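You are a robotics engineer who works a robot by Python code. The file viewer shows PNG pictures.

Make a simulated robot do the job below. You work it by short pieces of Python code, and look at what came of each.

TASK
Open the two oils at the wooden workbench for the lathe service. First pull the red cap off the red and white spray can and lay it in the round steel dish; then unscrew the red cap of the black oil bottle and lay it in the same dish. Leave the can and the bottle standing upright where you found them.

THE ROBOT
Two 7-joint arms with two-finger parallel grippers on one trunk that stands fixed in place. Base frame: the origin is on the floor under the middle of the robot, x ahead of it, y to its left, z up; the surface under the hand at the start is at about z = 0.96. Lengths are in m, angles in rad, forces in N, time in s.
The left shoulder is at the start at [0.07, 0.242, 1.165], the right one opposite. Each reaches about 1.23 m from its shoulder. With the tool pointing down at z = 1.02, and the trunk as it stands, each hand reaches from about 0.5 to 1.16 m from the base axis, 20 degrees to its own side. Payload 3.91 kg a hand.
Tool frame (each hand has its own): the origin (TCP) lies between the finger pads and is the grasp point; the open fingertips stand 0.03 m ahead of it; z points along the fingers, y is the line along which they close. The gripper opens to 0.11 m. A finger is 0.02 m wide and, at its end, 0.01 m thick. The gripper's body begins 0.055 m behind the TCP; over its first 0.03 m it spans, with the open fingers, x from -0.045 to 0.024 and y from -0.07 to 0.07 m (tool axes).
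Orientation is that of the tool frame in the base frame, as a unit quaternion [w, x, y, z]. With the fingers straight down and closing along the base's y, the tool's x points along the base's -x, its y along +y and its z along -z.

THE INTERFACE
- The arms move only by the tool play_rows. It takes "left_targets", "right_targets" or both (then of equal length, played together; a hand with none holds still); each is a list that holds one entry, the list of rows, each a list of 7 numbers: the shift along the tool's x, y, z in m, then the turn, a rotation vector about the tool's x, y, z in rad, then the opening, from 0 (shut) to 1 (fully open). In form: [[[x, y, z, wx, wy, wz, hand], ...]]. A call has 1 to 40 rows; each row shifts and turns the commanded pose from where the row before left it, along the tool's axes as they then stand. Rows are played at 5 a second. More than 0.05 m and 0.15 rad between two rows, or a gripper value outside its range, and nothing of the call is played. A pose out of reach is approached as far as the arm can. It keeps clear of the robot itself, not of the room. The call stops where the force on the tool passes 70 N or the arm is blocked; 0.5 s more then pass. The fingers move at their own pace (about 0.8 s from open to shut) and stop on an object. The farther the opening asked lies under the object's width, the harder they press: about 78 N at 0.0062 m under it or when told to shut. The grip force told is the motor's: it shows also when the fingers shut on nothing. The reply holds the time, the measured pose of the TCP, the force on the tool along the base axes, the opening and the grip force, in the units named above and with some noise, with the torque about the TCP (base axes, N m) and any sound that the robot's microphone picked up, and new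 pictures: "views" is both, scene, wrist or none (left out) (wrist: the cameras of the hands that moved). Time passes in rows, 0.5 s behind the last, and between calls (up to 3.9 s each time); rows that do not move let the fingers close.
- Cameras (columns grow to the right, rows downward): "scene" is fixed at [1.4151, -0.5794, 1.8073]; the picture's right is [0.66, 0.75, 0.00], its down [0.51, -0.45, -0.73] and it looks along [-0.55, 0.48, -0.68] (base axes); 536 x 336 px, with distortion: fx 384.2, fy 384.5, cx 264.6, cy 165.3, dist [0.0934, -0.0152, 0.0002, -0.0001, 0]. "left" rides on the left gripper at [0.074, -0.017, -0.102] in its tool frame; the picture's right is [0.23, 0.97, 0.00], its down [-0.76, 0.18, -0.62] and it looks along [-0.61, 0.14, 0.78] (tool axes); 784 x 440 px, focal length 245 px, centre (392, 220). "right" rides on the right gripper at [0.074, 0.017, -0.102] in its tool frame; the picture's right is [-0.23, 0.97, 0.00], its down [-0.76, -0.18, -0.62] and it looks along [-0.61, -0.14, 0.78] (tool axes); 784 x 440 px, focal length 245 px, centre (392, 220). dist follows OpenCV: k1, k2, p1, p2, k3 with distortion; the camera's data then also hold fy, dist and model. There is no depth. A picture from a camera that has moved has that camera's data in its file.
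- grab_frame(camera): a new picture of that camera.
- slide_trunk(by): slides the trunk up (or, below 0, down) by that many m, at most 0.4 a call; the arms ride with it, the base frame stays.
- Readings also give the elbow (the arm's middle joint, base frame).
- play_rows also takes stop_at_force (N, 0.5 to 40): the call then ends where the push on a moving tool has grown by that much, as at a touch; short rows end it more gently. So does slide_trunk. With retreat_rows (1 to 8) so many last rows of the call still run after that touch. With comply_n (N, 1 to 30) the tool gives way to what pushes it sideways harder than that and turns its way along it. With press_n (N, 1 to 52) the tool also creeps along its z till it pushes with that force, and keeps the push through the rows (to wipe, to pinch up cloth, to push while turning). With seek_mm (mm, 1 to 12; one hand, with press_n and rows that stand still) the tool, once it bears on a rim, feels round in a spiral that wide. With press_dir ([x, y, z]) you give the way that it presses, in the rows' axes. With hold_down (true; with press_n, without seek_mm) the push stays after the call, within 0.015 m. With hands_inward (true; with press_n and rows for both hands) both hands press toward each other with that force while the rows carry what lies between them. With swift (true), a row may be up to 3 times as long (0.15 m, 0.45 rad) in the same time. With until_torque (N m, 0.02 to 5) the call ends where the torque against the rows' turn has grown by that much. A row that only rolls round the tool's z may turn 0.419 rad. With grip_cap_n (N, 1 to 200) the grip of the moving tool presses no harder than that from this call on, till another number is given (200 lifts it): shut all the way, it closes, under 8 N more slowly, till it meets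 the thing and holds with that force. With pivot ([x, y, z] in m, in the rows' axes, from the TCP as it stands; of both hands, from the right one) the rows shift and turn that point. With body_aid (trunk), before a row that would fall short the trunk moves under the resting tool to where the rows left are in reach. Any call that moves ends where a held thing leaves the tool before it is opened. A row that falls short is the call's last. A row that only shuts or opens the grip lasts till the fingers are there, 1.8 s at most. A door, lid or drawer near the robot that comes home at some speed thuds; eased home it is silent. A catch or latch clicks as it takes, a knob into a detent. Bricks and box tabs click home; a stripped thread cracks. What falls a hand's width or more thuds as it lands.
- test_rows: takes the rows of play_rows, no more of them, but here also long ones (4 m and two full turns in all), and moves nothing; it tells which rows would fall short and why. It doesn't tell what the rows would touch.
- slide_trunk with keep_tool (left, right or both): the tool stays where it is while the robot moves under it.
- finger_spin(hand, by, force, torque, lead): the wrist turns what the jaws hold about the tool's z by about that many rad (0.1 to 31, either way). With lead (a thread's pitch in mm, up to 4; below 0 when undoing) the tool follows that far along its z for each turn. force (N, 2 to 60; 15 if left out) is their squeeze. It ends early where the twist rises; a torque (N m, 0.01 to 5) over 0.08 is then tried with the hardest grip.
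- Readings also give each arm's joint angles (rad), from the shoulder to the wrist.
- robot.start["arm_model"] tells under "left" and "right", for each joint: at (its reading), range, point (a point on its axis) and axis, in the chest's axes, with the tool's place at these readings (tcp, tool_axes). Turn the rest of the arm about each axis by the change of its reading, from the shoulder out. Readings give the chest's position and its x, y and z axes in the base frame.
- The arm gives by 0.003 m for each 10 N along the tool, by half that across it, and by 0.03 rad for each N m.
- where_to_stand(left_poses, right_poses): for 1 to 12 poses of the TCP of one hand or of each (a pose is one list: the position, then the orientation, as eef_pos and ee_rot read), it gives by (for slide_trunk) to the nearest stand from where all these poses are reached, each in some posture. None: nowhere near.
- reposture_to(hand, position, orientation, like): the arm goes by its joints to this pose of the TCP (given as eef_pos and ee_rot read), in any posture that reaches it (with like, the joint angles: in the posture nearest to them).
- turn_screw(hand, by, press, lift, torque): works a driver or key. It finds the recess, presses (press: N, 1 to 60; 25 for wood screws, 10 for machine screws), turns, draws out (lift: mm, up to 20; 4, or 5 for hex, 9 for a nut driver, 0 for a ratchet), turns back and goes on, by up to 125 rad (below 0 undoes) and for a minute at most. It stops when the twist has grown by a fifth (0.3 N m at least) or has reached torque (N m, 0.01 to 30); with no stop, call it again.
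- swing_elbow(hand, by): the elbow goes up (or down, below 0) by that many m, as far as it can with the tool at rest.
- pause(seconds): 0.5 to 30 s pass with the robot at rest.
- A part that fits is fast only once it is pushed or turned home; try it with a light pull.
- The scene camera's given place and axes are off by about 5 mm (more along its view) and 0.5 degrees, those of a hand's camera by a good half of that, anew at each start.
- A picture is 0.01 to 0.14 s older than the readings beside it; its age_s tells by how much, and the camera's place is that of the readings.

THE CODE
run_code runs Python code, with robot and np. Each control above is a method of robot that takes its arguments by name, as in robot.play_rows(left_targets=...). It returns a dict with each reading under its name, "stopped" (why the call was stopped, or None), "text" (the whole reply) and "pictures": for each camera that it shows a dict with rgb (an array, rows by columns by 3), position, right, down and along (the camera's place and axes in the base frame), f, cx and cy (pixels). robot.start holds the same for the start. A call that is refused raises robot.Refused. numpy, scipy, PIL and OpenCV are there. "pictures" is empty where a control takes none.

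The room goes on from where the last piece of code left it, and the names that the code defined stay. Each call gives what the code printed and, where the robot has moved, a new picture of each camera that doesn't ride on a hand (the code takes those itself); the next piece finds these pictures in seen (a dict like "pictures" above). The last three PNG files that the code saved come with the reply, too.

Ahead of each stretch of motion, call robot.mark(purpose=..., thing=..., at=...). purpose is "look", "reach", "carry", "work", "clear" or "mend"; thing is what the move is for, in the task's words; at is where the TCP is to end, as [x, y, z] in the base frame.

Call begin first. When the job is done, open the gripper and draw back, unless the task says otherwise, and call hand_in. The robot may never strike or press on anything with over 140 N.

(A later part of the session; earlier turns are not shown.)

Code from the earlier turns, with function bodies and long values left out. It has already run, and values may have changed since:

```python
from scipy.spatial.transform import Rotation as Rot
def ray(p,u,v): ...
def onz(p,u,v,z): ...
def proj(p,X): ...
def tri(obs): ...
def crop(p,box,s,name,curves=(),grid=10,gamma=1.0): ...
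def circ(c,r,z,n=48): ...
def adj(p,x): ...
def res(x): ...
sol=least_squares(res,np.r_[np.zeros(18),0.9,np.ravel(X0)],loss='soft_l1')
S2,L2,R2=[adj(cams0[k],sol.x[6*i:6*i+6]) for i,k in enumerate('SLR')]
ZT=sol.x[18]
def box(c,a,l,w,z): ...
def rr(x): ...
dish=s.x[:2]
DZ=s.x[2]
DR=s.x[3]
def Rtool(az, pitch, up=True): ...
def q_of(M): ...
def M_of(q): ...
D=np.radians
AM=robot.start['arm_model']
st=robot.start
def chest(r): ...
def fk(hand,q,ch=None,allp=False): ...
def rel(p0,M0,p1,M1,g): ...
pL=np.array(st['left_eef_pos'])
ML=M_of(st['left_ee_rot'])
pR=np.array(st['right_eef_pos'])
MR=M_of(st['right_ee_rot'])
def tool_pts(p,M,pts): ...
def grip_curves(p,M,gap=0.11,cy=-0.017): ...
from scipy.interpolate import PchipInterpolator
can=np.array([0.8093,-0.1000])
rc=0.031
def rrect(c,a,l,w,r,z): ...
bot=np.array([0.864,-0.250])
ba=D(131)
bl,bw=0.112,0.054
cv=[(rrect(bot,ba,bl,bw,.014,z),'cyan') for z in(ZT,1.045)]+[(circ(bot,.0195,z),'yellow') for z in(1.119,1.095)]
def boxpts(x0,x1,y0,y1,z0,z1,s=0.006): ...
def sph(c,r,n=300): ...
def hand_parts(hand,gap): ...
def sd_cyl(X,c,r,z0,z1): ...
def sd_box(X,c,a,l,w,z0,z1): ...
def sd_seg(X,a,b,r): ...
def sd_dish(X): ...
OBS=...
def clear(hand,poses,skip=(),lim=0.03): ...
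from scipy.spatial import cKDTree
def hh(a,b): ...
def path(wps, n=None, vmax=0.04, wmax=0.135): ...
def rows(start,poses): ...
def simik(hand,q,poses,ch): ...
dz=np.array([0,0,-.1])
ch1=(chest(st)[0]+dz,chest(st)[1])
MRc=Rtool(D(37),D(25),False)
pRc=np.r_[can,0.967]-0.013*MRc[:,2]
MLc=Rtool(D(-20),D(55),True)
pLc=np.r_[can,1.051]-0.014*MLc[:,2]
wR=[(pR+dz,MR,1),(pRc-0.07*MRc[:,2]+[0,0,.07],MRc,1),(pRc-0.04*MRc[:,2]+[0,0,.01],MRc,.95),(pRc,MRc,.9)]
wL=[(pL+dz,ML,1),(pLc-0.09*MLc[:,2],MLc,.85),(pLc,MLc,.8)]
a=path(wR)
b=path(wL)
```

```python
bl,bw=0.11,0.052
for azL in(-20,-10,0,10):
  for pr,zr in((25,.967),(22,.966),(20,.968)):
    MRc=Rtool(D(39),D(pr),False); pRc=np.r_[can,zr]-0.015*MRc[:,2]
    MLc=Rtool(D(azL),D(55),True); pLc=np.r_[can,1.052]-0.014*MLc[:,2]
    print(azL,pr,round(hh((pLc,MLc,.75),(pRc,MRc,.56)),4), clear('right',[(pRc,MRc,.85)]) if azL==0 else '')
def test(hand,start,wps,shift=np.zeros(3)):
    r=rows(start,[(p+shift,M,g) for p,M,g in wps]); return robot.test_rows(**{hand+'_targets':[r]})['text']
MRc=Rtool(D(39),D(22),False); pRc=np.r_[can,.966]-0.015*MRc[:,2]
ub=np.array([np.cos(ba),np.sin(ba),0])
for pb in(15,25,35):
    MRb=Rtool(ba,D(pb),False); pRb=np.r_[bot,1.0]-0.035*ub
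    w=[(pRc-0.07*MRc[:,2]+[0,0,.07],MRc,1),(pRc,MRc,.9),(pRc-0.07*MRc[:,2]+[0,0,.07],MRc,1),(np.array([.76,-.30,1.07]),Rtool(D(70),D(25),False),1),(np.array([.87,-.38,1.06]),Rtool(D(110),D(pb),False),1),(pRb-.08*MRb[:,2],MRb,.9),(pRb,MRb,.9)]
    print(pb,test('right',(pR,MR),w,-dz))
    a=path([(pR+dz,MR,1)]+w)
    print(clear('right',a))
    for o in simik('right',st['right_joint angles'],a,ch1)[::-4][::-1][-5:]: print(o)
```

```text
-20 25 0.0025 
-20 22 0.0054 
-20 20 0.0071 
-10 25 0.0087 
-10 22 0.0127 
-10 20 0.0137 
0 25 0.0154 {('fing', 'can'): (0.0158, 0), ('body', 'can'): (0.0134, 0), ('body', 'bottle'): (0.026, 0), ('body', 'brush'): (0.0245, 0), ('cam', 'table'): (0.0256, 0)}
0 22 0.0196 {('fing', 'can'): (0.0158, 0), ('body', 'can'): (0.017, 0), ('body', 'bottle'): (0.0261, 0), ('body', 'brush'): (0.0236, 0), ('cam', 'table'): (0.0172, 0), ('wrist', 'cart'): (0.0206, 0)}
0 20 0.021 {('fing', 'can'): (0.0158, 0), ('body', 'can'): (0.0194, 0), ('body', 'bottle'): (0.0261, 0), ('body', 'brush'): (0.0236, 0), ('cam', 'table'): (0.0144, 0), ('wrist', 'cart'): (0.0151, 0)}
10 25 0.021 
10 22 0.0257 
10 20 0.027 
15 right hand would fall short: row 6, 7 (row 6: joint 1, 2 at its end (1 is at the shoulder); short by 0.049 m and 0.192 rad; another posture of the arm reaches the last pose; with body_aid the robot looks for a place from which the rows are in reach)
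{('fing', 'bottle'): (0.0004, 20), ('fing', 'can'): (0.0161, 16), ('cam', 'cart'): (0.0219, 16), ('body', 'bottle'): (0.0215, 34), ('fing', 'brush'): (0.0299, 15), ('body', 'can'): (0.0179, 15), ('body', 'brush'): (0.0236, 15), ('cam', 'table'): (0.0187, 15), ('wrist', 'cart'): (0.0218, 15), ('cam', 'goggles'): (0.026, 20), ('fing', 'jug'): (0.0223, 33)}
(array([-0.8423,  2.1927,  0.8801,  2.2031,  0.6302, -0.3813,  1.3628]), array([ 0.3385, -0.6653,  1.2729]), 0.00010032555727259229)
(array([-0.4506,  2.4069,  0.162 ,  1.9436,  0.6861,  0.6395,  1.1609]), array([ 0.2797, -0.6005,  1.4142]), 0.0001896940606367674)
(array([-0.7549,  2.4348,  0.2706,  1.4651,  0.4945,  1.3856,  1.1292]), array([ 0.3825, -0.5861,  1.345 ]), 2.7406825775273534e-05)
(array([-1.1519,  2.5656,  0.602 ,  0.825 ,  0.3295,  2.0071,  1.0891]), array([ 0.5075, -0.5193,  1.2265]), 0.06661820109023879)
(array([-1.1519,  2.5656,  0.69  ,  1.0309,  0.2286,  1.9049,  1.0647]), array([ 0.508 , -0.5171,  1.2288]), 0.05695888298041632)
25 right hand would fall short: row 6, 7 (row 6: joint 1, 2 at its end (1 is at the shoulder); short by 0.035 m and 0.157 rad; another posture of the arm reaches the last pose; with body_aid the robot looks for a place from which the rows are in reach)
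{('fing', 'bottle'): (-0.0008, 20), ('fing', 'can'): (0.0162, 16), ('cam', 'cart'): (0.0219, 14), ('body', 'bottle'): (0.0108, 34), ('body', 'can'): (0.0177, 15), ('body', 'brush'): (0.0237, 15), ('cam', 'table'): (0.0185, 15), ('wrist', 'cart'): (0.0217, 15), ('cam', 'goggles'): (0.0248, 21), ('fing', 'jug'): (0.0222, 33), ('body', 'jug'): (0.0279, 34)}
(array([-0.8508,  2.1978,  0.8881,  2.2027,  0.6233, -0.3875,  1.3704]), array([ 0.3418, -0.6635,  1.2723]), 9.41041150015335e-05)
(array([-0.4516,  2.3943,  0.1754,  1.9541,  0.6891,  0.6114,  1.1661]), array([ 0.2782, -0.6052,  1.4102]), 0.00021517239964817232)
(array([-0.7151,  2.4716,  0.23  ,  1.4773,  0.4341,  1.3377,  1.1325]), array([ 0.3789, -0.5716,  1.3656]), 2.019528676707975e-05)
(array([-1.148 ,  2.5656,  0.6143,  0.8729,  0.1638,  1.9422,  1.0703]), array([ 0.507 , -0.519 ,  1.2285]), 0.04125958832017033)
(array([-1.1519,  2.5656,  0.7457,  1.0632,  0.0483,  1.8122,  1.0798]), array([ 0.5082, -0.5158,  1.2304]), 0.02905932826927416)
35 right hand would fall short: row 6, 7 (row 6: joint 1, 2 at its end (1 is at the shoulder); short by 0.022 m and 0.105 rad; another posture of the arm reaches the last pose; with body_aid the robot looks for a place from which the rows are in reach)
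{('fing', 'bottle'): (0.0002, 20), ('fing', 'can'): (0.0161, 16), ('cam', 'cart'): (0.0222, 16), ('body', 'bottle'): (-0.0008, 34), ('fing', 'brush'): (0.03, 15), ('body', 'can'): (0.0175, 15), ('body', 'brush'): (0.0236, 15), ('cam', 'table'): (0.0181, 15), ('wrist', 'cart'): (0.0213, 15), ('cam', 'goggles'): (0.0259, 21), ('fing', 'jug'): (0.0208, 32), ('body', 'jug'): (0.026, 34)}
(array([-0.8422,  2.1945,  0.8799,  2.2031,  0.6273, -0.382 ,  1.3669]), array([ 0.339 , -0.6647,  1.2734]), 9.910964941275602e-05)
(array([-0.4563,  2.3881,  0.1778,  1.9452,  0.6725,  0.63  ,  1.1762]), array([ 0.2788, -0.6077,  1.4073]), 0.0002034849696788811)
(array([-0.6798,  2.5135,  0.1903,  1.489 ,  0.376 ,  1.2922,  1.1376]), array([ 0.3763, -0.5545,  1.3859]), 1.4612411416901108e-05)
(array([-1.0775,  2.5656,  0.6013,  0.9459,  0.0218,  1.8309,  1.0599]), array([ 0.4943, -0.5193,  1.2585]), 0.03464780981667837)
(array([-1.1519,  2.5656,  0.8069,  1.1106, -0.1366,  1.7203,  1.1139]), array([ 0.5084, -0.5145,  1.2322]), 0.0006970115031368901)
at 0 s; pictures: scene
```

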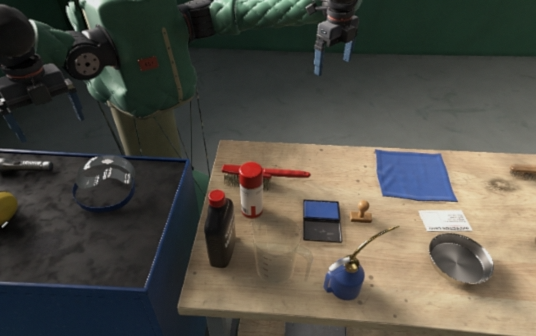

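```python
off=np.array([.0094,-.0018,-.0063])
ch0=chest(st)
MRc=Rtool(D(39),D(23),False); pRc=np.r_[can,.967]-0.015*MRc[:,2]
q0=np.array(st['right_joint angles'])
pre=pRc-0.08*MRc[:,2]+[0,0,.07]
for seed in([1.9,.9,-2.0,2.2,.5,-.4,1.4],[1.7,.95,-1.8,2.2,.4,-.4,1.4],[2.2,.95,-2.25,2.2,.6,-.4,1.36]):
    o=simik('right',seed,[(pre-dz,MRc,1)]*4,ch0)[-1]; print(o)
    for t in np.linspace(0,1,9):
        tt,T,pts=fk('right',q0+(o[0]-q0)*t,ch0,True)
        print('  ',tt+off,T[:,2],pts[3],round(float(sd_seg((tt+off)[None],pR,pre-dz,0)[0]),3))
    pb=20
    MRb=Rtool(ba,D(pb),False); pRb=np.r_[bot,1.0]-0.035*ub
    w=[(pre,MRc,1),(pRc,MRc,.9),(pRc-0.09*MRc[:,2]+[0,0,.07],MRc,1),(np.array([.75,-.32,1.07]),Rtool(D(70),D(25),False),1),(np.array([.87,-.38,1.06]),Rtool(D(110),D(pb),False),1),(pRb-.08*MRb[:,2],MRb,.9),(pRb,MRb,.9)]
    for oo in simik('right',o[0],path(w),ch1)[::-3][::-1]: print(oo)
```

```text
(array([ 2.2754,  0.9822, -2.2059,  2.2119,  0.7715, -0.4099,  1.2127]), array([ 0.3322, -0.6757,  1.3591]), 2.646822314116482e-05)
   [ 0.581  -0.4708  1.2936] [ 0.0066 -0.0015 -1.    ] [ 0.1191 -0.685   1.4746] 0.0
   [ 0.5725 -0.5669  1.2517] [ 0.2133  0.0384 -0.9763] [ 0.0497 -0.7309  1.3997] 0.105
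   [ 0.5857 -0.6103  1.1906] [ 0.3876  0.0832 -0.9181] [ 0.0256 -0.7631  1.3097] 0.174
   [ 0.6271 -0.5952  1.1347] [ 0.5337  0.1415 -0.8338] [ 0.0475 -0.7806  1.2271] 0.207
   [ 0.6844 -0.5283  1.1053] [ 0.6514  0.2171 -0.7271] [ 0.1062 -0.7834  1.172 ] 0.215
   [ 0.7355 -0.4265  1.1079] [ 0.7325  0.3098 -0.6062] [ 0.1843 -0.7724  1.1578] 0.184
   [ 0.7621 -0.3134  1.1314] [ 0.7671  0.4134 -0.4907] [ 0.2608 -0.7494  1.189 ] 0.122
   [ 0.7606 -0.215   1.1575] [ 0.7548  0.512  -0.4101] [ 0.3154 -0.7165  1.2605] 0.054
   [ 0.7413 -0.155   1.1741] [ 0.7154  0.5793 -0.3907] [ 0.3322 -0.6757  1.3591] 0.0
(array([ 2.0614,  0.9247, -2.1012,  2.1478,  0.5731, -0.4404,  1.3218]), array([ 0.3888, -0.655 ,  1.2141]), 1.1606120106885799e-05)
(array([ 2.1077,  0.9337, -2.1146,  2.1741,  0.6125, -0.4491,  1.3105]), array([ 0.3785, -0.6583,  1.2264]), 5.712132764358945e-05)
(array([ 2.5057,  0.9949, -2.4945,  2.1825,  1.0306, -0.159 ,  0.927 ]), array([ 0.2801, -0.6839,  1.2997]), 0.00016012193994684827)
(array([ 2.5182,  1.1045, -2.5656,  1.9506, -0.1472,  0.558 ,  1.8472]), array([ 0.248 , -0.7165,  1.2591]), 0.0028128037773426555)
(array([ 2.2591,  1.0365, -2.3827,  1.6129, -0.0219,  1.1076,  1.5534]), array([ 0.317 , -0.6949,  1.2334]), 3.470584974799031e-05)
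(array([ 2.0149,  0.8007, -2.2733,  1.1563,  0.0613,  1.6535,  1.3263]), array([ 0.4389, -0.6109,  1.2141]), 3.9906719460011424e-05)
(array([ 1.8147,  0.5099, -2.2147,  0.7273,  0.0294,  2.0071,  1.1596]), array([ 0.5477, -0.4805,  1.1612]), 0.021540798416164124)
(array([ 1.8783,  0.5939, -2.2272,  1.041 ,  0.013 ,  1.854 ,  1.1667]), array([ 0.52  , -0.5207,  1.1844]), 0.0002405775130376879)
(array([ 2.1947,  1.0113, -2.107 ,  2.2119,  0.8333, -0.4506,  1.1188]), array([ 0.3362, -0.6839,  1.3334]), 3.905170186923668e-05)
   [ 0.581  -0.4708  1.2936] [ 0.0066 -0.0015 -1.    ] [ 0.1191 -0.685   1.4746] 0.0
   [ 0.5723 -0.5634  1.2535] [ 0.2067  0.0398 -0.9776] [ 0.0515 -0.7298  1.402 ] 0.101
   [ 0.5839 -0.6066  1.195 ] [ 0.3768  0.0854 -0.9224] [ 0.0264 -0.7617  1.3148] 0.168
   [ 0.6221 -0.595   1.1404] [ 0.5201  0.1434 -0.842 ] [ 0.045  -0.7797  1.2332] 0.202
   [ 0.6766 -0.5338  1.1094] [ 0.6364  0.2171 -0.7402] [ 0.0992 -0.7837  1.1761] 0.212
   [ 0.7274 -0.4374  1.1089] [ 0.7189  0.3065 -0.624 ] [ 0.1741 -0.7745  1.1564] 0.185
   [ 0.7566 -0.3267  1.1301] [ 0.7582  0.4068 -0.5097] [ 0.2506 -0.7535  1.1795] 0.127
   [ 0.7587 -0.2252  1.1562] [ 0.7522  0.505  -0.4234] [ 0.3098 -0.7227  1.242 ] 0.058
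   [ 0.7413 -0.155   1.1741] [ 0.7155  0.5793 -0.3907] [ 0.3362 -0.6839  1.3334] 0.0
(array([ 2.0011,  0.944 , -2.0272,  2.1478,  0.6271, -0.4651,  1.2394]), array([ 0.3899, -0.6609,  1.194 ]), 7.424526165714582e-06)
(array([ 2.0447,  0.9541, -2.0376,  2.1741,  0.6654, -0.4762,  1.2289]), array([ 0.3802, -0.6645,  1.2055]), 5.524856631891109e-05)
(array([ 2.4179,  1.0486, -2.3767,  2.1827,  1.17  , -0.2269,  0.7513]), array([ 0.2837, -0.6984,  1.2664]), 0.00029346269668683765)
(array([ 2.5186,  1.1042, -2.5656,  1.9506, -0.1463,  0.5579,  1.8464]), array([ 0.248 , -0.7164,  1.2593]), 0.0034608718084893166)
(array([ 2.2595,  1.0363, -2.3833,  1.6129, -0.0215,  1.1076,  1.5531]), array([ 0.317 , -0.6949,  1.2335]), 3.4655984388873366e-05)
(array([ 2.0151,  0.8005, -2.2738,  1.1563,  0.0616,  1.6535,  1.326 ]), array([ 0.4389, -0.6109,  1.2142]), 3.990514730613347e-05)
(array([ 1.8148,  0.5099, -2.2151,  0.7273,  0.0297,  2.0071,  1.1594]), array([ 0.5477, -0.4805,  1.1612]), 0.02154230868184873)
(array([ 1.8785,  0.5938, -2.2277,  1.041 ,  0.0132,  1.854 ,  1.1665]), array([ 0.52  , -0.5207,  1.1844]), 0.000240580354955084)
(array([ 2.3415,  0.9521, -2.2888,  2.212 ,  0.6998, -0.3754,  1.3134]), array([ 0.3286, -0.6668,  1.3821]), 0.00010202525949873566)
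   [ 0.581  -0.4708  1.2936] [ 0.0066 -0.0015 -1.    ] [ 0.1191 -0.685   1.4746] 0.0
   [ 0.5728 -0.5703  1.2499] [ 0.2195  0.0358 -0.975 ] [ 0.0483 -0.7319  1.3974] 0.109
   [ 0.5878 -0.6137  1.1862] [ 0.3978  0.0783 -0.9142] [ 0.0254 -0.7644  1.3049] 0.179
   [ 0.6324 -0.5952  1.1294] [ 0.5469  0.136  -0.8261] [ 0.0508 -0.7813  1.2214] 0.212
   [ 0.6924 -0.5229  1.1016] [ 0.6665  0.2131 -0.7145] [ 0.1136 -0.7829  1.1683] 0.219
   [ 0.7435 -0.4159  1.1073] [ 0.747   0.3095 -0.5885] [ 0.1947 -0.7701  1.1594] 0.182
   [ 0.7673 -0.3006  1.133 ] [ 0.777   0.4176 -0.4712] [ 0.271  -0.745   1.1981] 0.118
   [ 0.7624 -0.2054  1.1587] [ 0.7581  0.518  -0.3962] [ 0.321  -0.7098  1.2775] 0.049
   [ 0.7413 -0.155   1.1741] [ 0.7156  0.5792 -0.3905] [ 0.3286 -0.6668  1.3821] 0.0
(array([ 2.1135,  0.9047, -2.1662,  2.1478,  0.5164, -0.4195,  1.4046]), array([ 0.3879, -0.6487,  1.2325]), 1.4471860674601642e-05)
(array([ 2.1621,  0.9123, -2.182 ,  2.1741,  0.5562, -0.4259,  1.3932]), array([ 0.3768, -0.6516,  1.2455]), 5.578259391569602e-05)
(array([ 2.547 ,  0.9624, -2.5531,  2.1823,  0.8793, -0.1237,  1.0987]), array([ 0.2784, -0.6745,  1.318 ]), 4.5008771529490333e-05)
(array([ 2.5177,  1.1048, -2.5656,  1.9506, -0.148 ,  0.558 ,  1.8478]), array([ 0.248 , -0.7166,  1.259 ]), 0.002261275649328335)
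(array([ 2.2588,  1.0366, -2.3822,  1.6129, -0.0223,  1.1076,  1.5537]), array([ 0.317 , -0.695 ,  1.2333]), 3.4748248990489725e-05)
(array([ 2.0147,  0.8008, -2.2729,  1.1563,  0.061 ,  1.6535,  1.3265]), array([ 0.4389, -0.611 ,  1.2141]), 3.990805492254482e-05)
(array([ 1.8146,  0.51  , -2.2144,  0.7273,  0.0292,  2.0071,  1.1597]), array([ 0.5477, -0.4805,  1.1611]), 0.02153952424467144)
(array([ 1.8782,  0.594 , -2.2269,  1.041 ,  0.0127,  1.854 ,  1.1669]), array([ 0.5199, -0.5208,  1.1843]), 0.0002405750993428575)
at 0 s; pictures: none, as the robot has not moved
```

```python
def L_(x): return [float(v) for v in x]
def show(r,hands=('left','right')):
    global last; last={**globals().get('last',st),**{k:v for k,v in r.items() if k!='pictures'}}
    print(r['text'])
def cur(h): return np.array(last[h+'_eef_pos']),M_of(last[h+'_ee_rot']),last[h+'_finger_gap']/.11
robot.mark(purpose='reach',thing='red and white spray can',at=L_(pRc))
try:
    r=robot.reposture_to(hand='right',position=L_(pre-dz),orientation=q_of(MRc),like=[2.19,1.01,-2.107,2.21,0.83,-0.45,1.12]); show(r)
except robot.Refused as e: print('refused',e)
```

```text
time_s: 9.5
left_eef_pos: [0.7838, 0.2304, 1.2842]
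left_ee_rot: [0.0, -0.001, 1.0, 0.002]
left_force: [-0.4, 0.0, 0.8]
left_wrist_torque: [-0.05, -0.01, 0.02]
left_finger_gap: 0.11
left_grasp_force: 0.0
left_joint angles: [1.765, 0.73, -1.237, 1.628, -1.393, 2.016, -2.18]
left_elbow: [0.4877, 0.5767, 1.2612]
right_eef_pos: [0.7409, -0.1539, 1.1746]
right_ee_rot: [0.52, -0.278, 0.786, 0.186]
right_force: [0.2, -1.0, 0.2]
right_wrist_torque: [0.03, 0.01, 0.05]
right_finger_gap: 0.1098
right_grasp_force: 0.0
right_joint angles: [2.129, 1.035, -2.026, 2.217, 0.857, -0.482, 1.066]
right_elbow: [0.3387, -0.691, 1.3143]
trunk travel left (down, up): [-0.61, 0.33]
chest position: [0.0113, 0.0006, 1.1646]
chest axes: [[1.0, 0.0001, -0.0091], [0.0, 1.0, 0.0007], [0.0091, -0.0007, 1.0]]
at 10 s; pictures: scene
```

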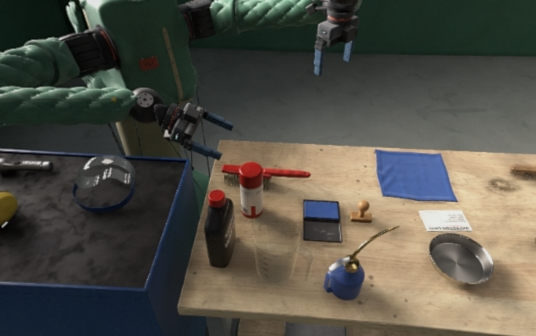

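```python
p,M,g=cur('right'); print(clear('right',[(p+dz*t,M,1) for t in np.linspace(0,1,6)]))
robot.mark(purpose='reach',thing='red and white spray can',at=L_(pRc))
r=robot.slide_trunk(by=-0.1); show(r)
# the hand cameras' mounting errors, kept in tool axes
corr={'left':(ML.T@sol.x[6:9],ML.T@sol.x[9:12]),'right':(MR.T@sol.x[12:15],MR.T@sol.x[15:18])}
def grab(c,n=3):
    ps=[robot.grab_frame(camera=c)['pictures'][c] for i in range(n)]
    p=dict(ps[-1]); p['rgb']=np.mean([q['rgb'].astype(float) for q in ps],0).astype(np.uint8)
    for k in('position','right','down','along'): p[k]=np.mean([q[k] for q in ps],0)
    if c=='scene': return adj(p,sol.x[:6])
    M=cur(c)[1]; return adj(p,np.r_[M@corr[c][0],M@corr[c][1]])
def models():
    return [(circ(can,rc,z),'cyan') for z in(ZT,1.023,1.07)]+[(rrect(bot,ba,bl,bw,.014,z),'cyan') for z in(ZT,1.045)]+[(circ(bot,.0195,z),'yellow') for z in(1.119,1.095)]+[(circ(dish,DR,DZ),'lime'),(circ(dish,DR-.009,ZT),'lime')]
R3=grab('right'); crop(R3,(0,0,784,440),2,'a.png',models(),grid=50)
S3=grab('scene'); crop(S3,(100,60,320,280),5,'b.png',grip_curves(*cur('right')[:2],cy=.017),grid=20,gamma=.6)
```

```text
{('fing', 'bottle'): (0.0281, 5)}
time_s: 11.3
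left_eef_pos: [0.7835, 0.2301, 1.1852]
left_ee_rot: [0.001, -0.001, 1.0, 0.002]
left_force: [0.3, -0.2, -0.4]
left_wrist_torque: [0.0, 0.0, 0.01]
left_finger_gap: 0.11
left_grasp_force: 0.1
left_joint angles: [1.768, 0.728, -1.239, 1.623, -1.391, 2.016, -2.182]
left_elbow: [0.4882, 0.5753, 1.1616]
right_eef_pos: [0.7402, -0.1548, 1.0754]
right_ee_rot: [0.52, -0.277, 0.786, 0.186]
right_force: [1.2, -0.6, -0.7]
right_wrist_torque: [0.01, 0.03, 0.0]
right_finger_gap: 0.1098
right_grasp_force: 0.1
right_joint angles: [2.142, 1.031, -2.037, 2.215, 0.857, -0.478, 1.072]
right_elbow: [0.335, -0.6877, 1.213]
trunk travel left (down, up): [-0.51, 0.43]
chest position: [0.0101, -0.0013, 1.0634]
chest axes: [[1.0, 0.0, -0.0089], [0.0, 1.0, 0.0006], [0.0089, -0.0006, 1.0]]
at 11 s; pictures: scene, a.png, b.png
```

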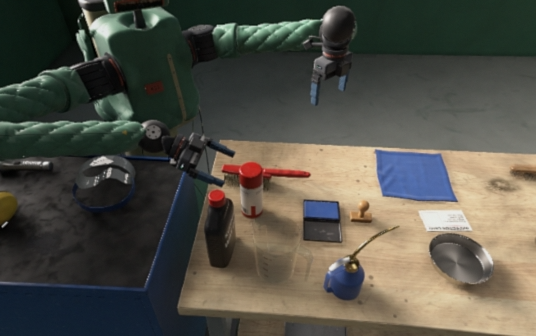

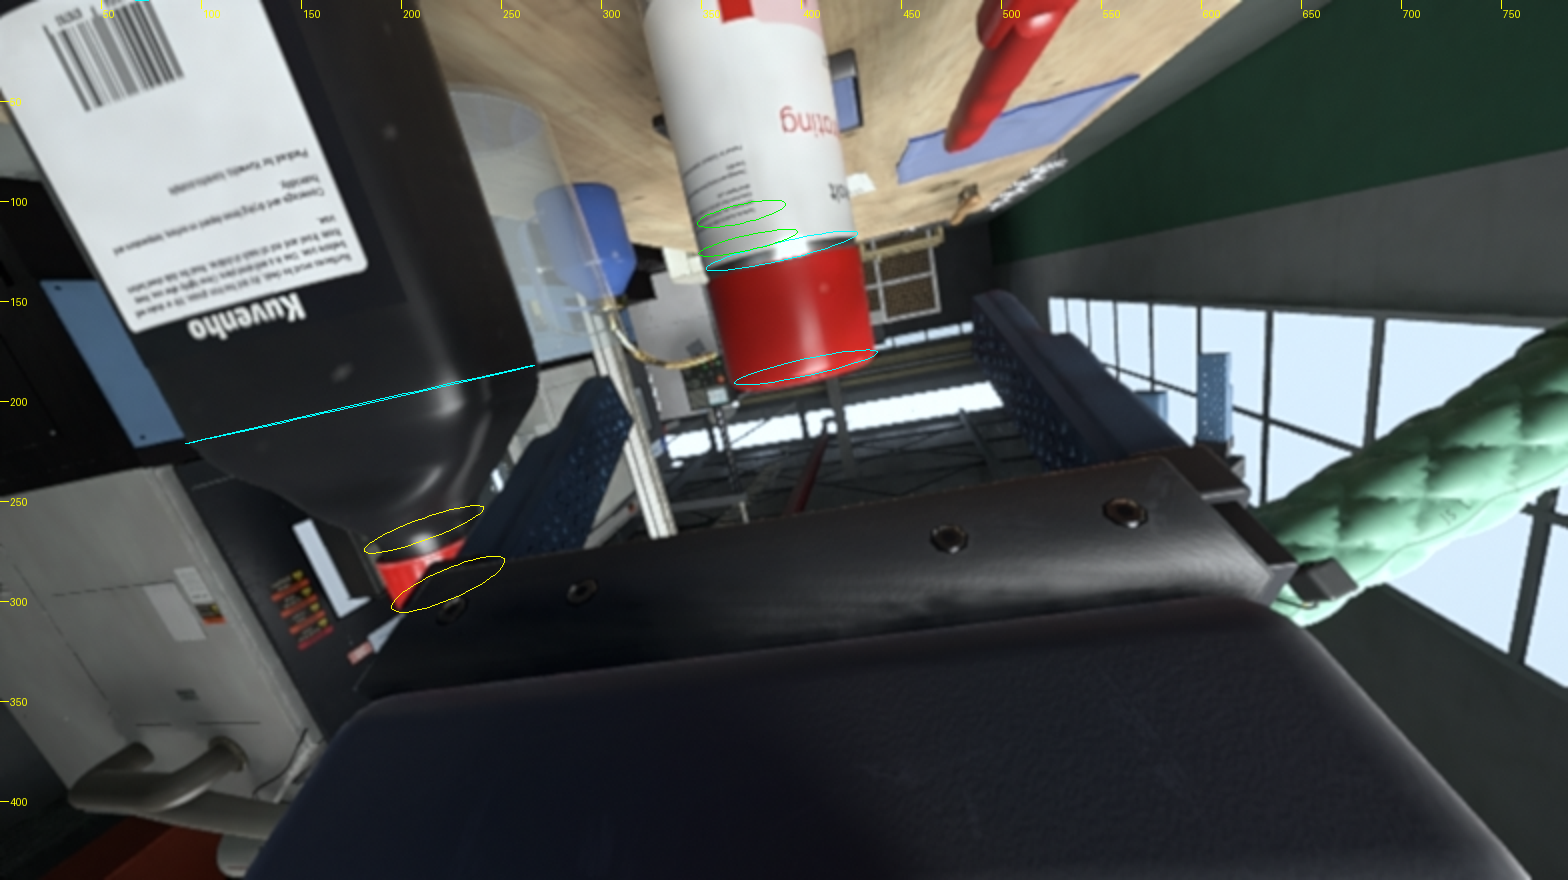

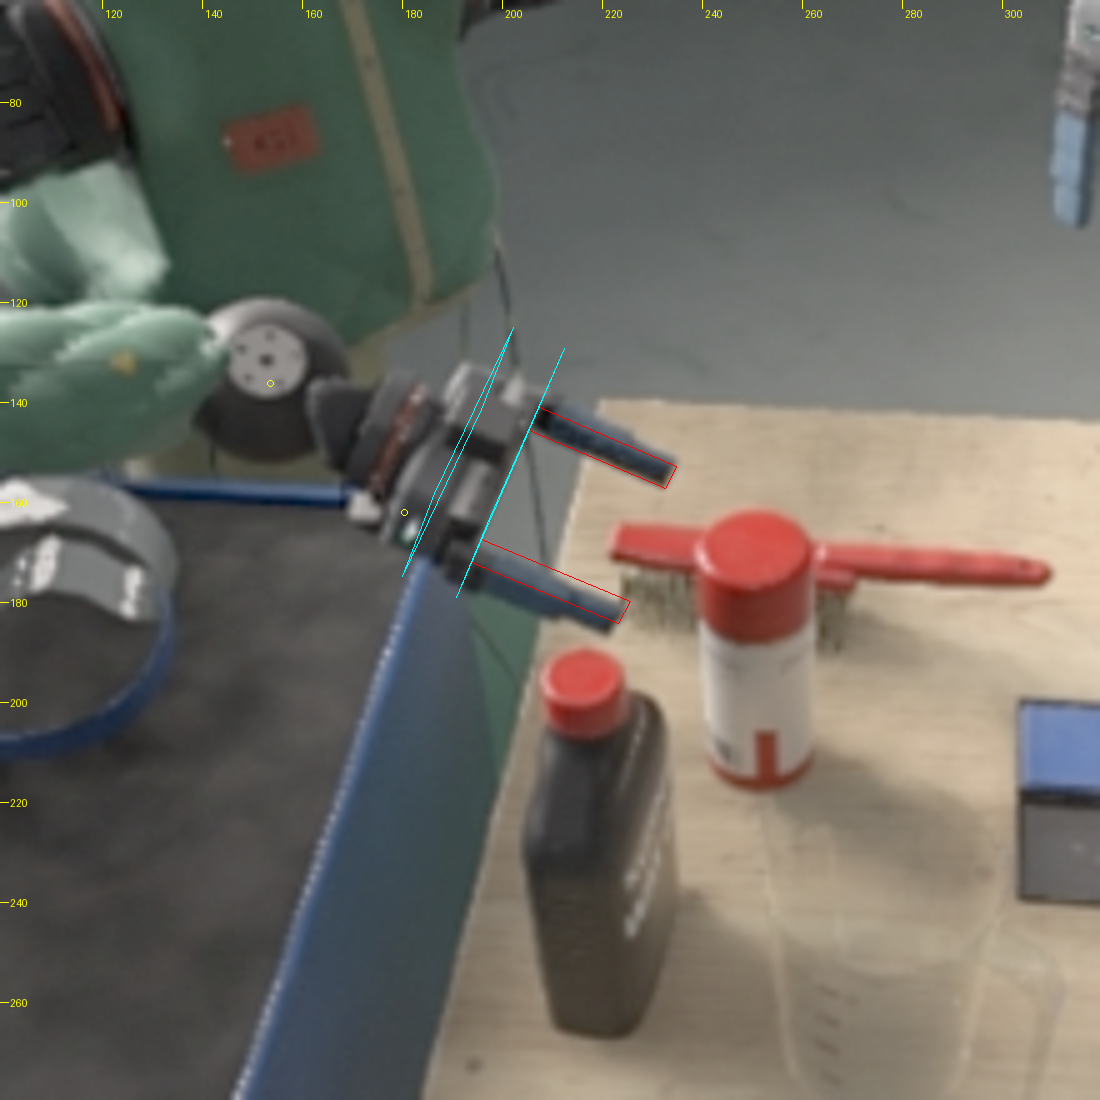

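```python
MLc=Rtool(D(-3),D(50),True); GZ=1.054; pLc=np.r_[can,GZ]-0.013*MLc[:,2]
sR=cur('right');sL=cur('left')
preL=pLc-0.055*MLc[:,2]+[0,0,.02]
wR=[sR,(pRc-0.028*MRc[:,2]+[0,0,.02],MRc,.9),(pRc,MRc,.8)]
wL=[sL,((sL[0]+preL)/2+[0,0,.015],Rtool(D(-91),D(80),True),.9),(preL,MLc,.78)]
b=path(wL); n=len(b); a=path(wR,n=14); a+= [a[-1]]*(n-14)
print(n,clear('right',a),clear('left',b),min(hh(x,y) for x,y in zip(b,a)),hh((pLc,MLc,.72),(pRc,MRc,.56)))
rl,rr_=rows(sL,b),rows(sR,a)
t=robot.test_rows(left_targets=[rl],right_targets=[rr_])['text'];print(t)
if 'every row' in t and min(v[0] for v in clear('right',a).values())>0.008:
    robot.mark(purpose='reach',thing='red and white spray can',at=L_(pRc))
    r=robot.play_rows(left_targets=[rl],right_targets=[rr_],views='none'); show(r); print(pRc,preL)
    L4=grab('left'); crop(L4,(0,0,784,440),2,'a.png',models(),grid=50)
    R4=grab('right'); crop(R4,(0,0,784,440),2,'b.png',models()[1:3],grid=50)
```

```text
26 {('fing', 'bottle'): (0.0277, 1), ('cam', 'cart'): (0.0091, 7), ('fing', 'can'): (0.013, 13), ('body', 'bottle'): (0.026, 13), ('body', 'can'): (0.0159, 25), ('body', 'brush'): (0.024, 25), ('cam', 'table'): (0.0207, 25), ('wrist', 'cart'): (0.0253, 25)} {} 0.051250907824719374 0.0171974196319323
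every row is in reach
time_s: 17.6
left_eef_pos: [0.7641, -0.0985, 1.1272]
left_ee_rot: [0.01, 0.939, -0.025, 0.343]
left_force: [0.8, -0.3, 0.2]
left_wrist_torque: [0.01, 0.01, 0.01]
left_finger_gap: 0.0871
left_grasp_force: 0.0
left_joint angles: [2.269, 0.312, -1.951, 1.854, -1.695, 1.168, 1.527]
left_elbow: [0.4815, 0.3776, 1.3933]
right_eef_pos: [0.7975, -0.1089, 0.9704]
right_ee_rot: [0.52, -0.28, 0.786, 0.183]
right_force: [-0.3, -0.5, 0.3]
right_wrist_torque: [-0.02, 0.01, 0.04]
right_finger_gap: 0.0882
right_grasp_force: 0.0
right_joint angles: [1.84, 0.911, -1.92, 2.098, 0.557, -0.49, 1.22]
right_elbow: [0.4189, -0.6498, 1.1455]
left joints allow a turn about the tool's z of: [4.363, -1.571]
right joints allow a turn about the tool's z of: [3.491, -5.411]
trunk travel left (down, up): [-0.51, 0.43]
chest position: [0.01, -0.0025, 1.0641]
chest axes: [[1.0, 0.0, -0.0094], [0.0001, 1.0, 0.0023], [0.0094, -0.0023, 1.0]]
[ 0.7986 -0.1087  0.9729] [ 0.7657 -0.0977  1.1261]
at 18 s; pictures: scene, a.png, b.png
```

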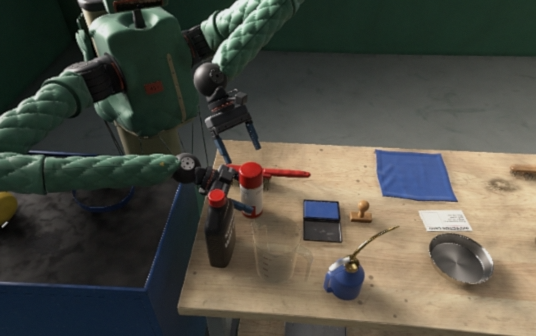

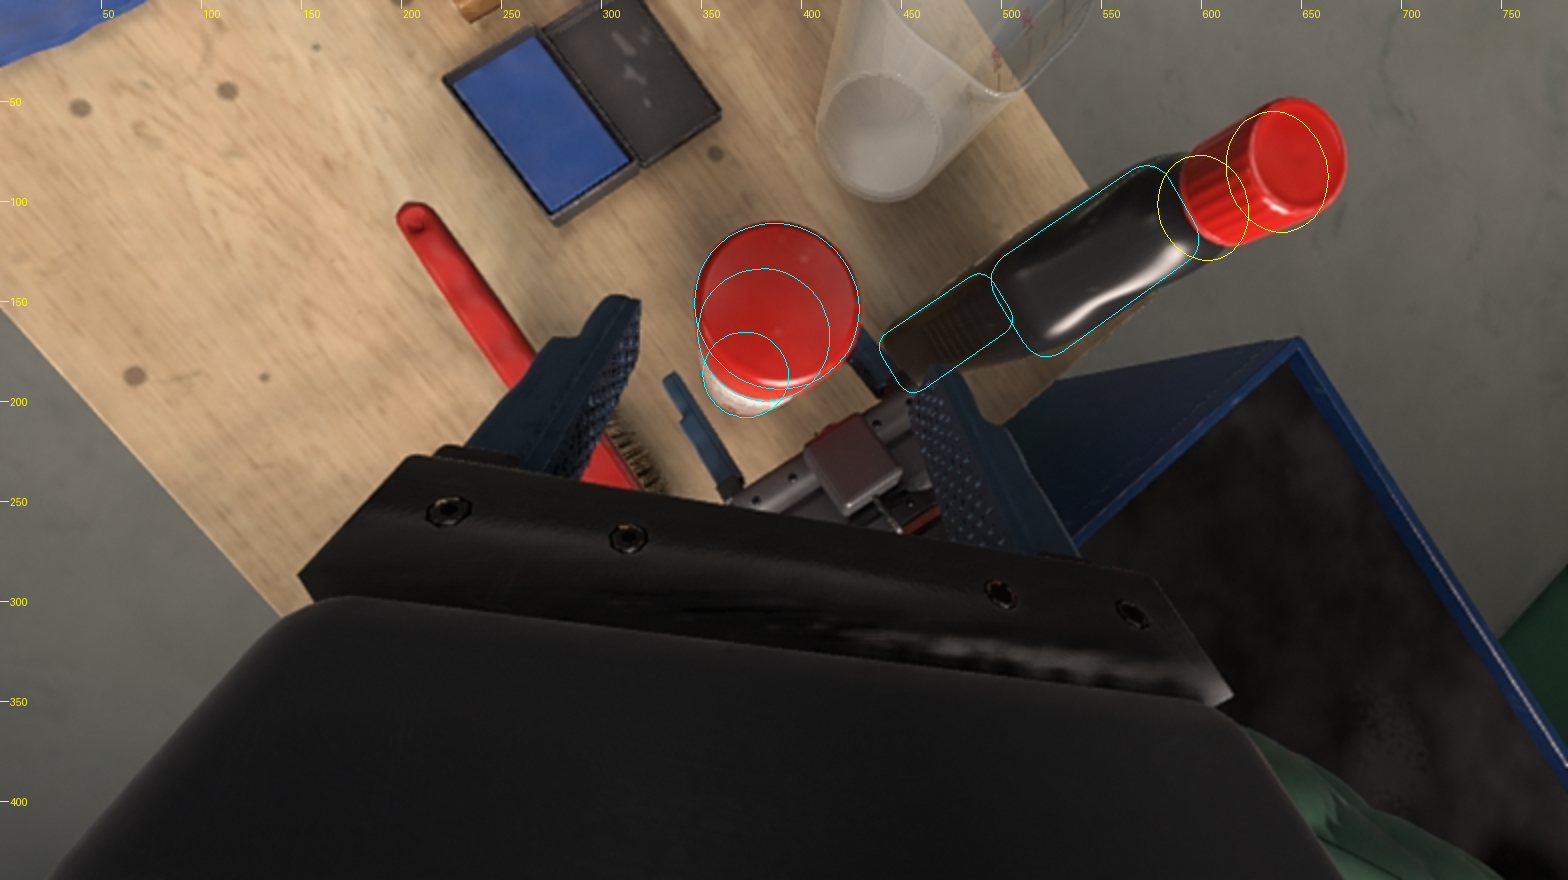

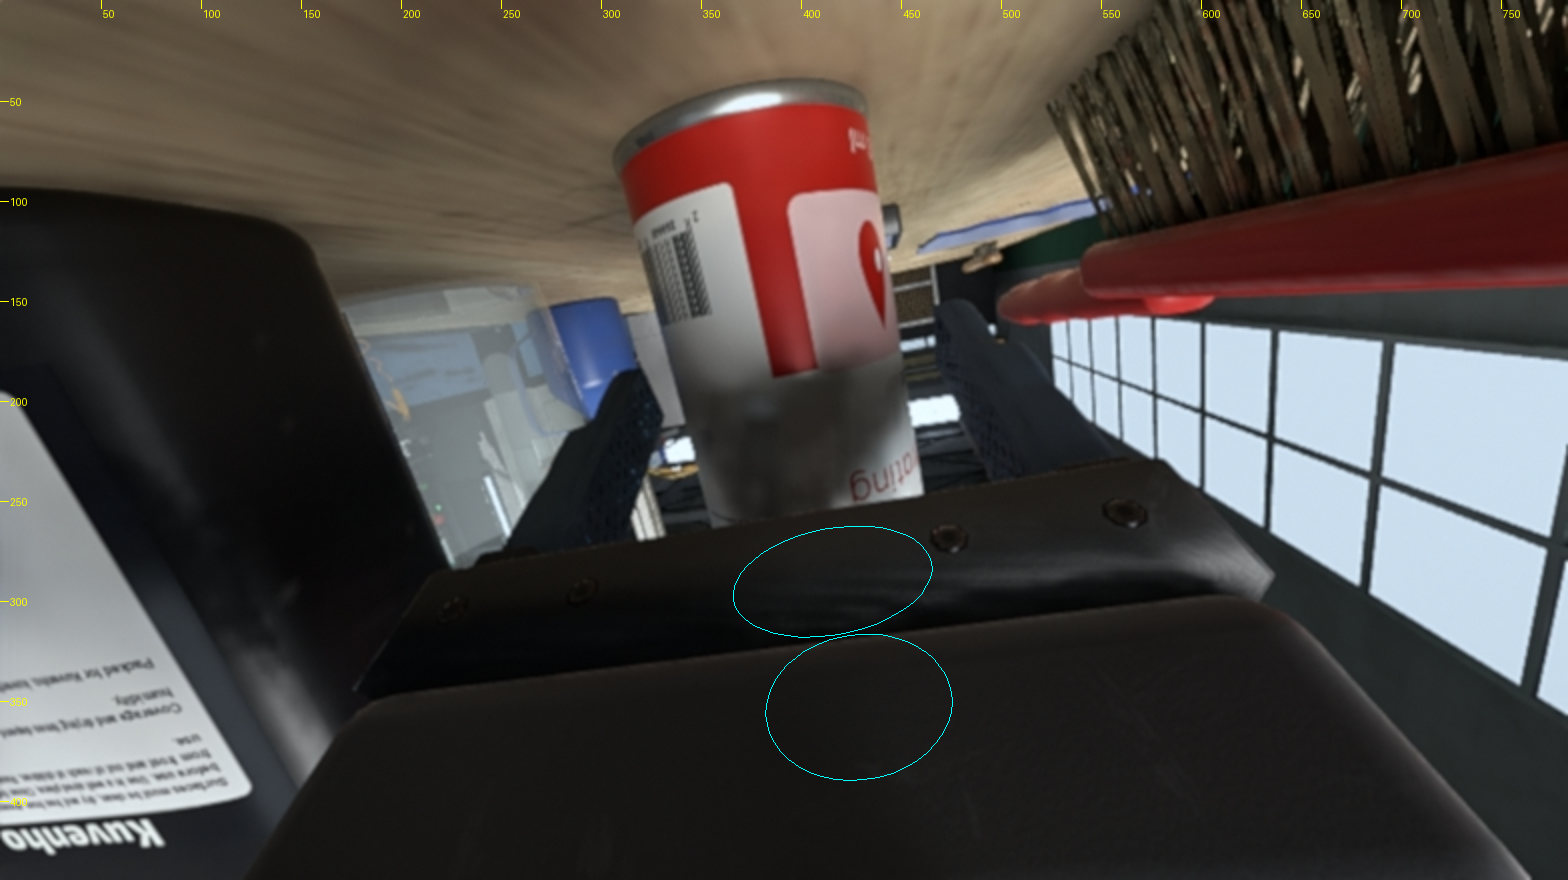

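```python
print('bottle cap top',tri([(S2,216.2,194.6),(L4,648.5,78)]))
sL=cur('left')
b=path([sL,(pLc,MLc,.74)],n=6)
rl=rows(sL,b); rr_=[[0,0,0,0,0,0,0.0]]*len(rl)
robot.mark(purpose='reach',thing='red cap of the spray can',at=L_(pLc))
r=robot.play_rows(left_targets=[rl],right_targets=[rr_],views='none',grip_cap_n=45); show(r); print(pLc)
L5=grab('left'); crop(L5,(0,0,784,440),2,'a.png',models(),grid=50)
S5=grab('scene'); crop(S5,(170,110,310,280),6,'b.png',grid=20,gamma=.6)
```

```text
bottle cap top (array([ 0.8669, -0.2519,  1.1229]), [0.0001, 0.0001])
time_s: 19.4
left_eef_pos: [0.8004, -0.0973, 1.064]
left_ee_rot: [0.008, 0.94, -0.024, 0.339]
left_force: [-0.2, 0.9, 0.4]
left_wrist_torque: [-0.03, 0.04, 0.02]
left_finger_gap: 0.0809
left_grasp_force: 0.0
left_joint angles: [2.194, 0.288, -2.007, 1.813, -1.77, 1.112, 1.545]
left_elbow: [0.5101, 0.3652, 1.3603]
right_eef_pos: [0.7978, -0.109, 0.97]
right_ee_rot: [0.52, -0.281, 0.785, 0.183]
right_force: [0.5, -0.5, 0.1]
right_wrist_torque: [-0.02, -0.02, 0.02]
right_finger_gap: 0.065
right_grasp_force: 46.0
right_joint angles: [1.84, 0.913, -1.918, 2.098, 0.555, -0.492, 1.218]
right_elbow: [0.4189, -0.6498, 1.1455]
left joints allow a turn about the tool's z of: [4.538, -1.571]
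right joints allow a turn about the tool's z of: [3.491, -5.411]
trunk travel left (down, up): [-0.51, 0.43]
chest position: [0.0105, -0.0026, 1.0638]
chest axes: [[1.0, 0.0, -0.0099], [0.0, 1.0, 0.0025], [0.0099, -0.0025, 0.9999]]
[ 0.801  -0.0996  1.064 ]
at 19 s; pictures: scene, a.png, b.png
```

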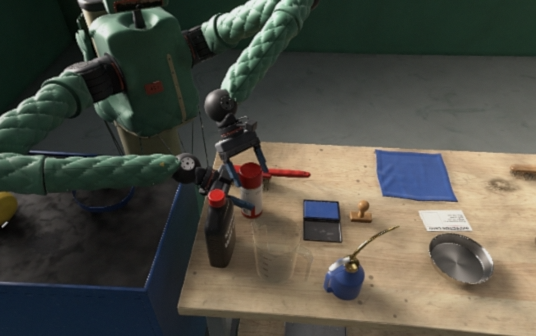

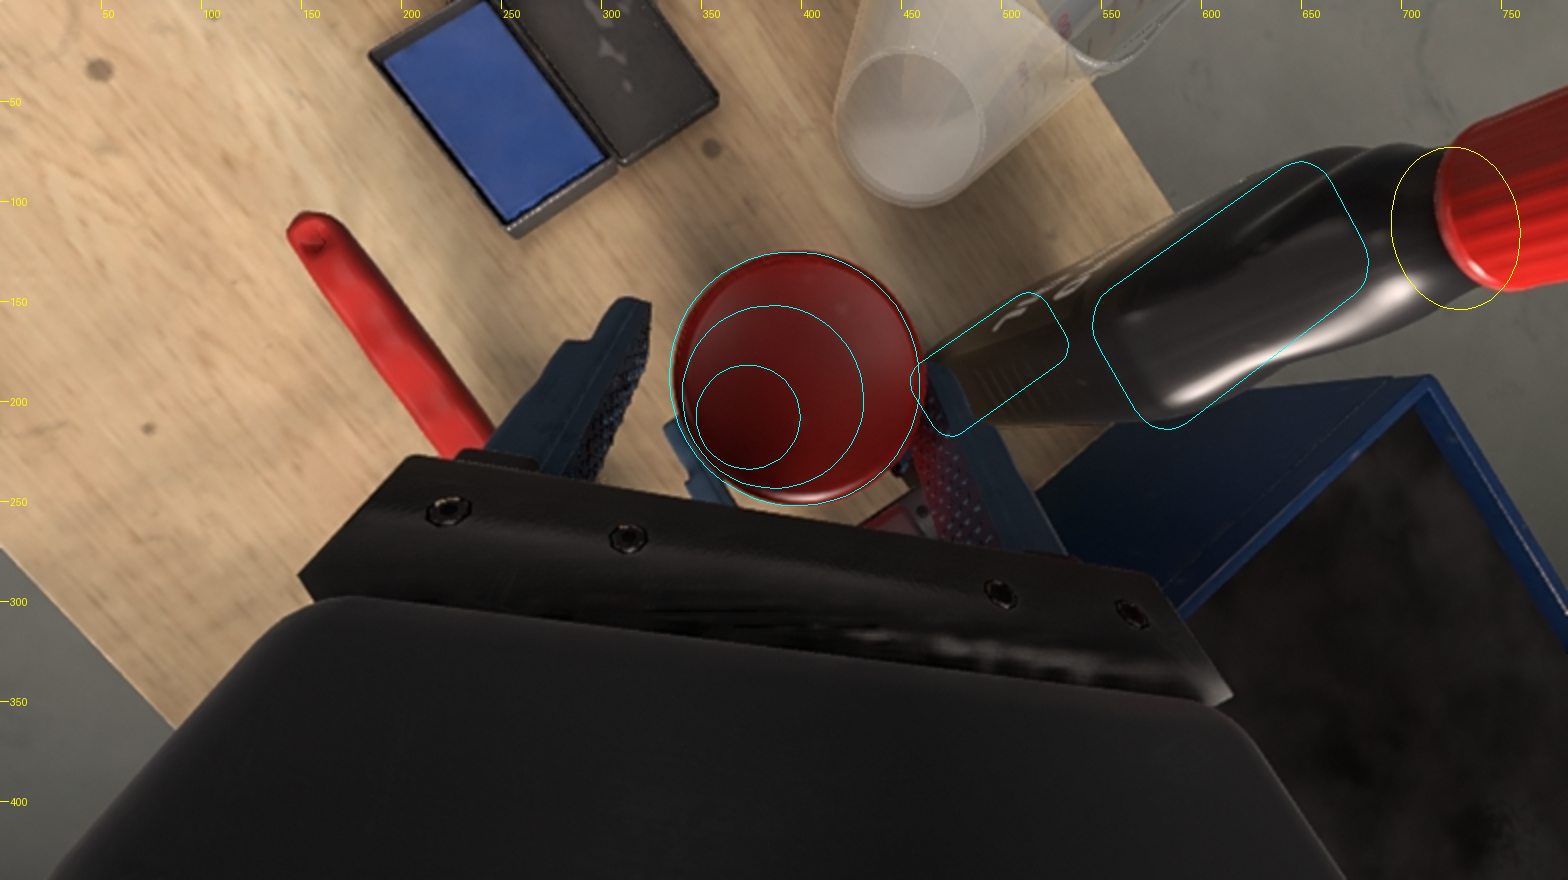

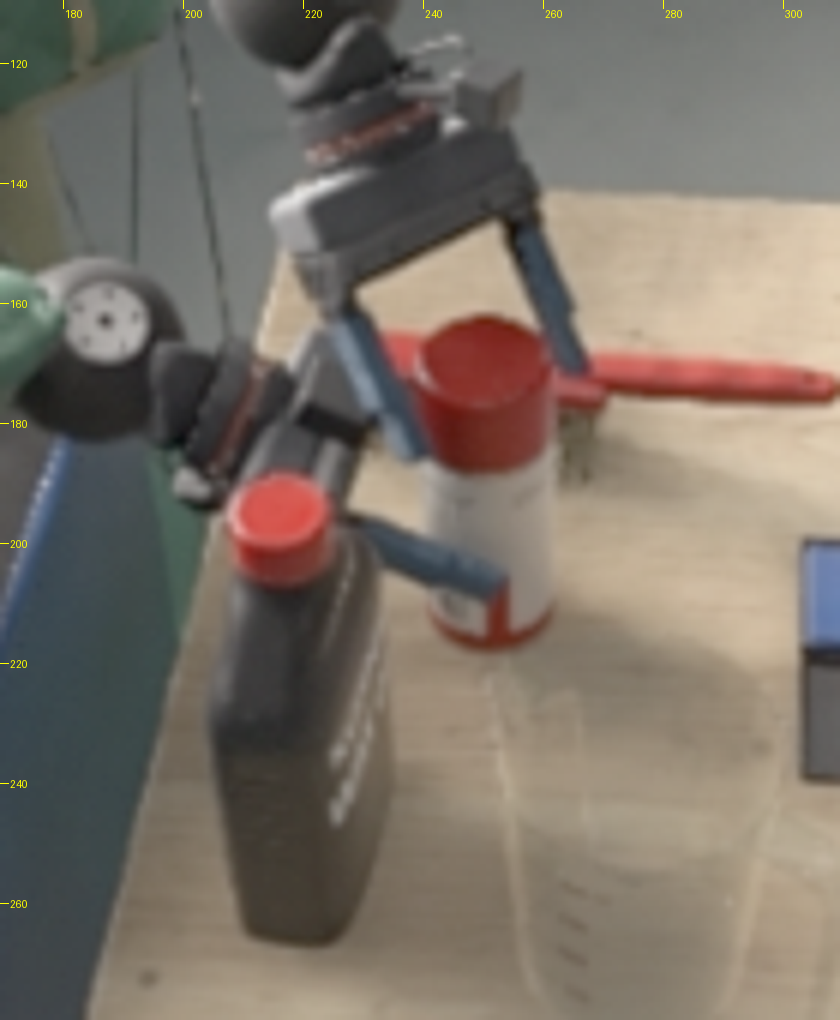

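```python
c=onz(L5,398,187,1.071); print(c)
p,M,g=cur('left'); dy=float((c-p)@M[:,1]); print(dy)
robot.mark(purpose='work',thing='red cap of the spray can',at=L_(p+[0,0,.06]))
r=robot.play_rows(left_targets=[[[0,dy,0,0,0,0,0]]+[[0,0,0,0,0,0,0]]*3],views='none',grip_cap_n=45); show(r)
if 0.05<r['left_finger_gap']<0.07 and r['left_grasp_force']>30:
    p,M,g=cur('left'); capgrasp=(p.copy(),M.copy())
    rl=[L_([*(M.T@np.array([0,0,d])),0,0,0,0]) for d in(.002,.003,.004,.005,.005,.006,.008,.01,.01,.007)]
    r=robot.play_rows(left_targets=[rl],views='none'); show(r)
    L6=grab('left'); crop(L6,(0,0,784,440),2,'a.png',grid=50)
    S6=grab('scene'); crop(S6,(170,90,310,280),6,'b.png',grid=20,gamma=.6)
```

```text
[ 0.81   -0.0992  1.071 ]
0.001391505633949926
time_s: 20.4
left_eef_pos: [0.8014, -0.0995, 1.0643]
left_ee_rot: [0.007, 0.94, -0.023, 0.34]
left_force: [0.0, 0.9, 0.5]
left_mean force: [-0.41, 0.52, 0.02]
left_wrist_torque: [0.01, -0.01, 0.0]
left_finger_gap: 0.0644
left_grasp_force: 28.9
left_joint angles: [2.194, 0.284, -2.005, 1.813, -1.772, 1.114, 1.55]
left_elbow: [0.5088, 0.3602, 1.3595]
right_eef_pos: [0.7977, -0.1092, 0.97]
right_ee_rot: [0.52, -0.28, 0.786, 0.183]
right_force: [-1.2, -1.6, 0.8]
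right_mean force: [-0.22, -0.32, 0.03]
right_wrist_torque: [0.01, 0.02, -0.03]
right_finger_gap: 0.0651
right_grasp_force: 46.0
right_joint angles: [1.84, 0.913, -1.918, 2.098, 0.557, -0.492, 1.218]
right_elbow: [0.4189, -0.6498, 1.1455]
left joints allow a turn about the tool's z of: [4.538, -1.571]
trunk travel left (down, up): [-0.51, 0.43]
chest position: [0.0105, -0.0027, 1.0638]
chest axes: [[1.0, 0.0, -0.0099], [0.0, 1.0, 0.0025], [0.0099, -0.0025, 0.9999]]
at 20 s; pictures: scene
```

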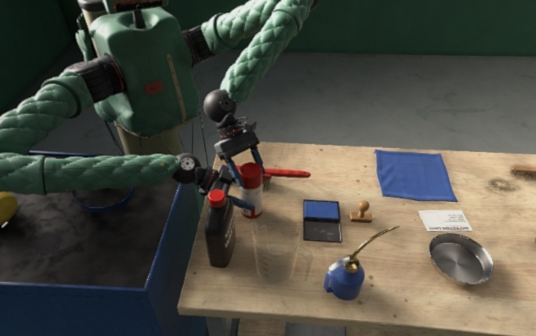

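```python
p,M,g=cur('left'); capgrasp=(p.copy(),M.copy())
robot.mark(purpose='work',thing='red cap of the spray can',at=L_(p+[0,0,.06]))
rl=[L_([*(M.T@np.array([0,0,d])),0,0,0,0]) for d in(.001,.003,.004,.005,.005,.006,.008,.01,.01,.008)]
r=robot.play_rows(left_targets=[rl],views='none'); show(r)
L6=grab('left'); crop(L6,(0,0,784,440),2,'a.png',grid=50)
S6=grab('scene'); crop(S6,(170,90,310,280),6,'b.png',grid=20,gamma=.6)
```

```text
time_s: 22.8
left_eef_pos: [0.8015, -0.1007, 1.1249]
left_ee_rot: [0.009, 0.939, -0.024, 0.342]
left_force: [0.0, 0.6, -0.5]
left_wrist_torque: [-0.01, -0.02, 0.02]
left_finger_gap: 0.0646
left_grasp_force: 46.2
left_joint angles: [2.241, 0.293, -1.962, 1.772, -1.689, 1.148, 1.471]
left_elbow: [0.4914, 0.3673, 1.3841]
right_eef_pos: [0.7977, -0.1091, 0.9701]
right_ee_rot: [0.52, -0.281, 0.786, 0.184]
right_force: [-0.8, 0.9, 1.1]
right_wrist_torque: [-0.02, 0.02, 0.01]
right_finger_gap: 0.0651
right_grasp_force: 45.8
right_joint angles: [1.841, 0.913, -1.92, 2.098, 0.559, -0.492, 1.216]
right_elbow: [0.4189, -0.6498, 1.1455]
left joints allow a turn about the tool's z of: [4.363, -1.571]
trunk travel left (down, up): [-0.51, 0.43]
chest position: [0.0108, -0.0017, 1.064]
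chest axes: [[1.0, 0.0, -0.0097], [0.0, 1.0, 0.0025], [0.0097, -0.0025, 0.9999]]
heard: pop
at 23 s; pictures: scene, a.png, b.png
```

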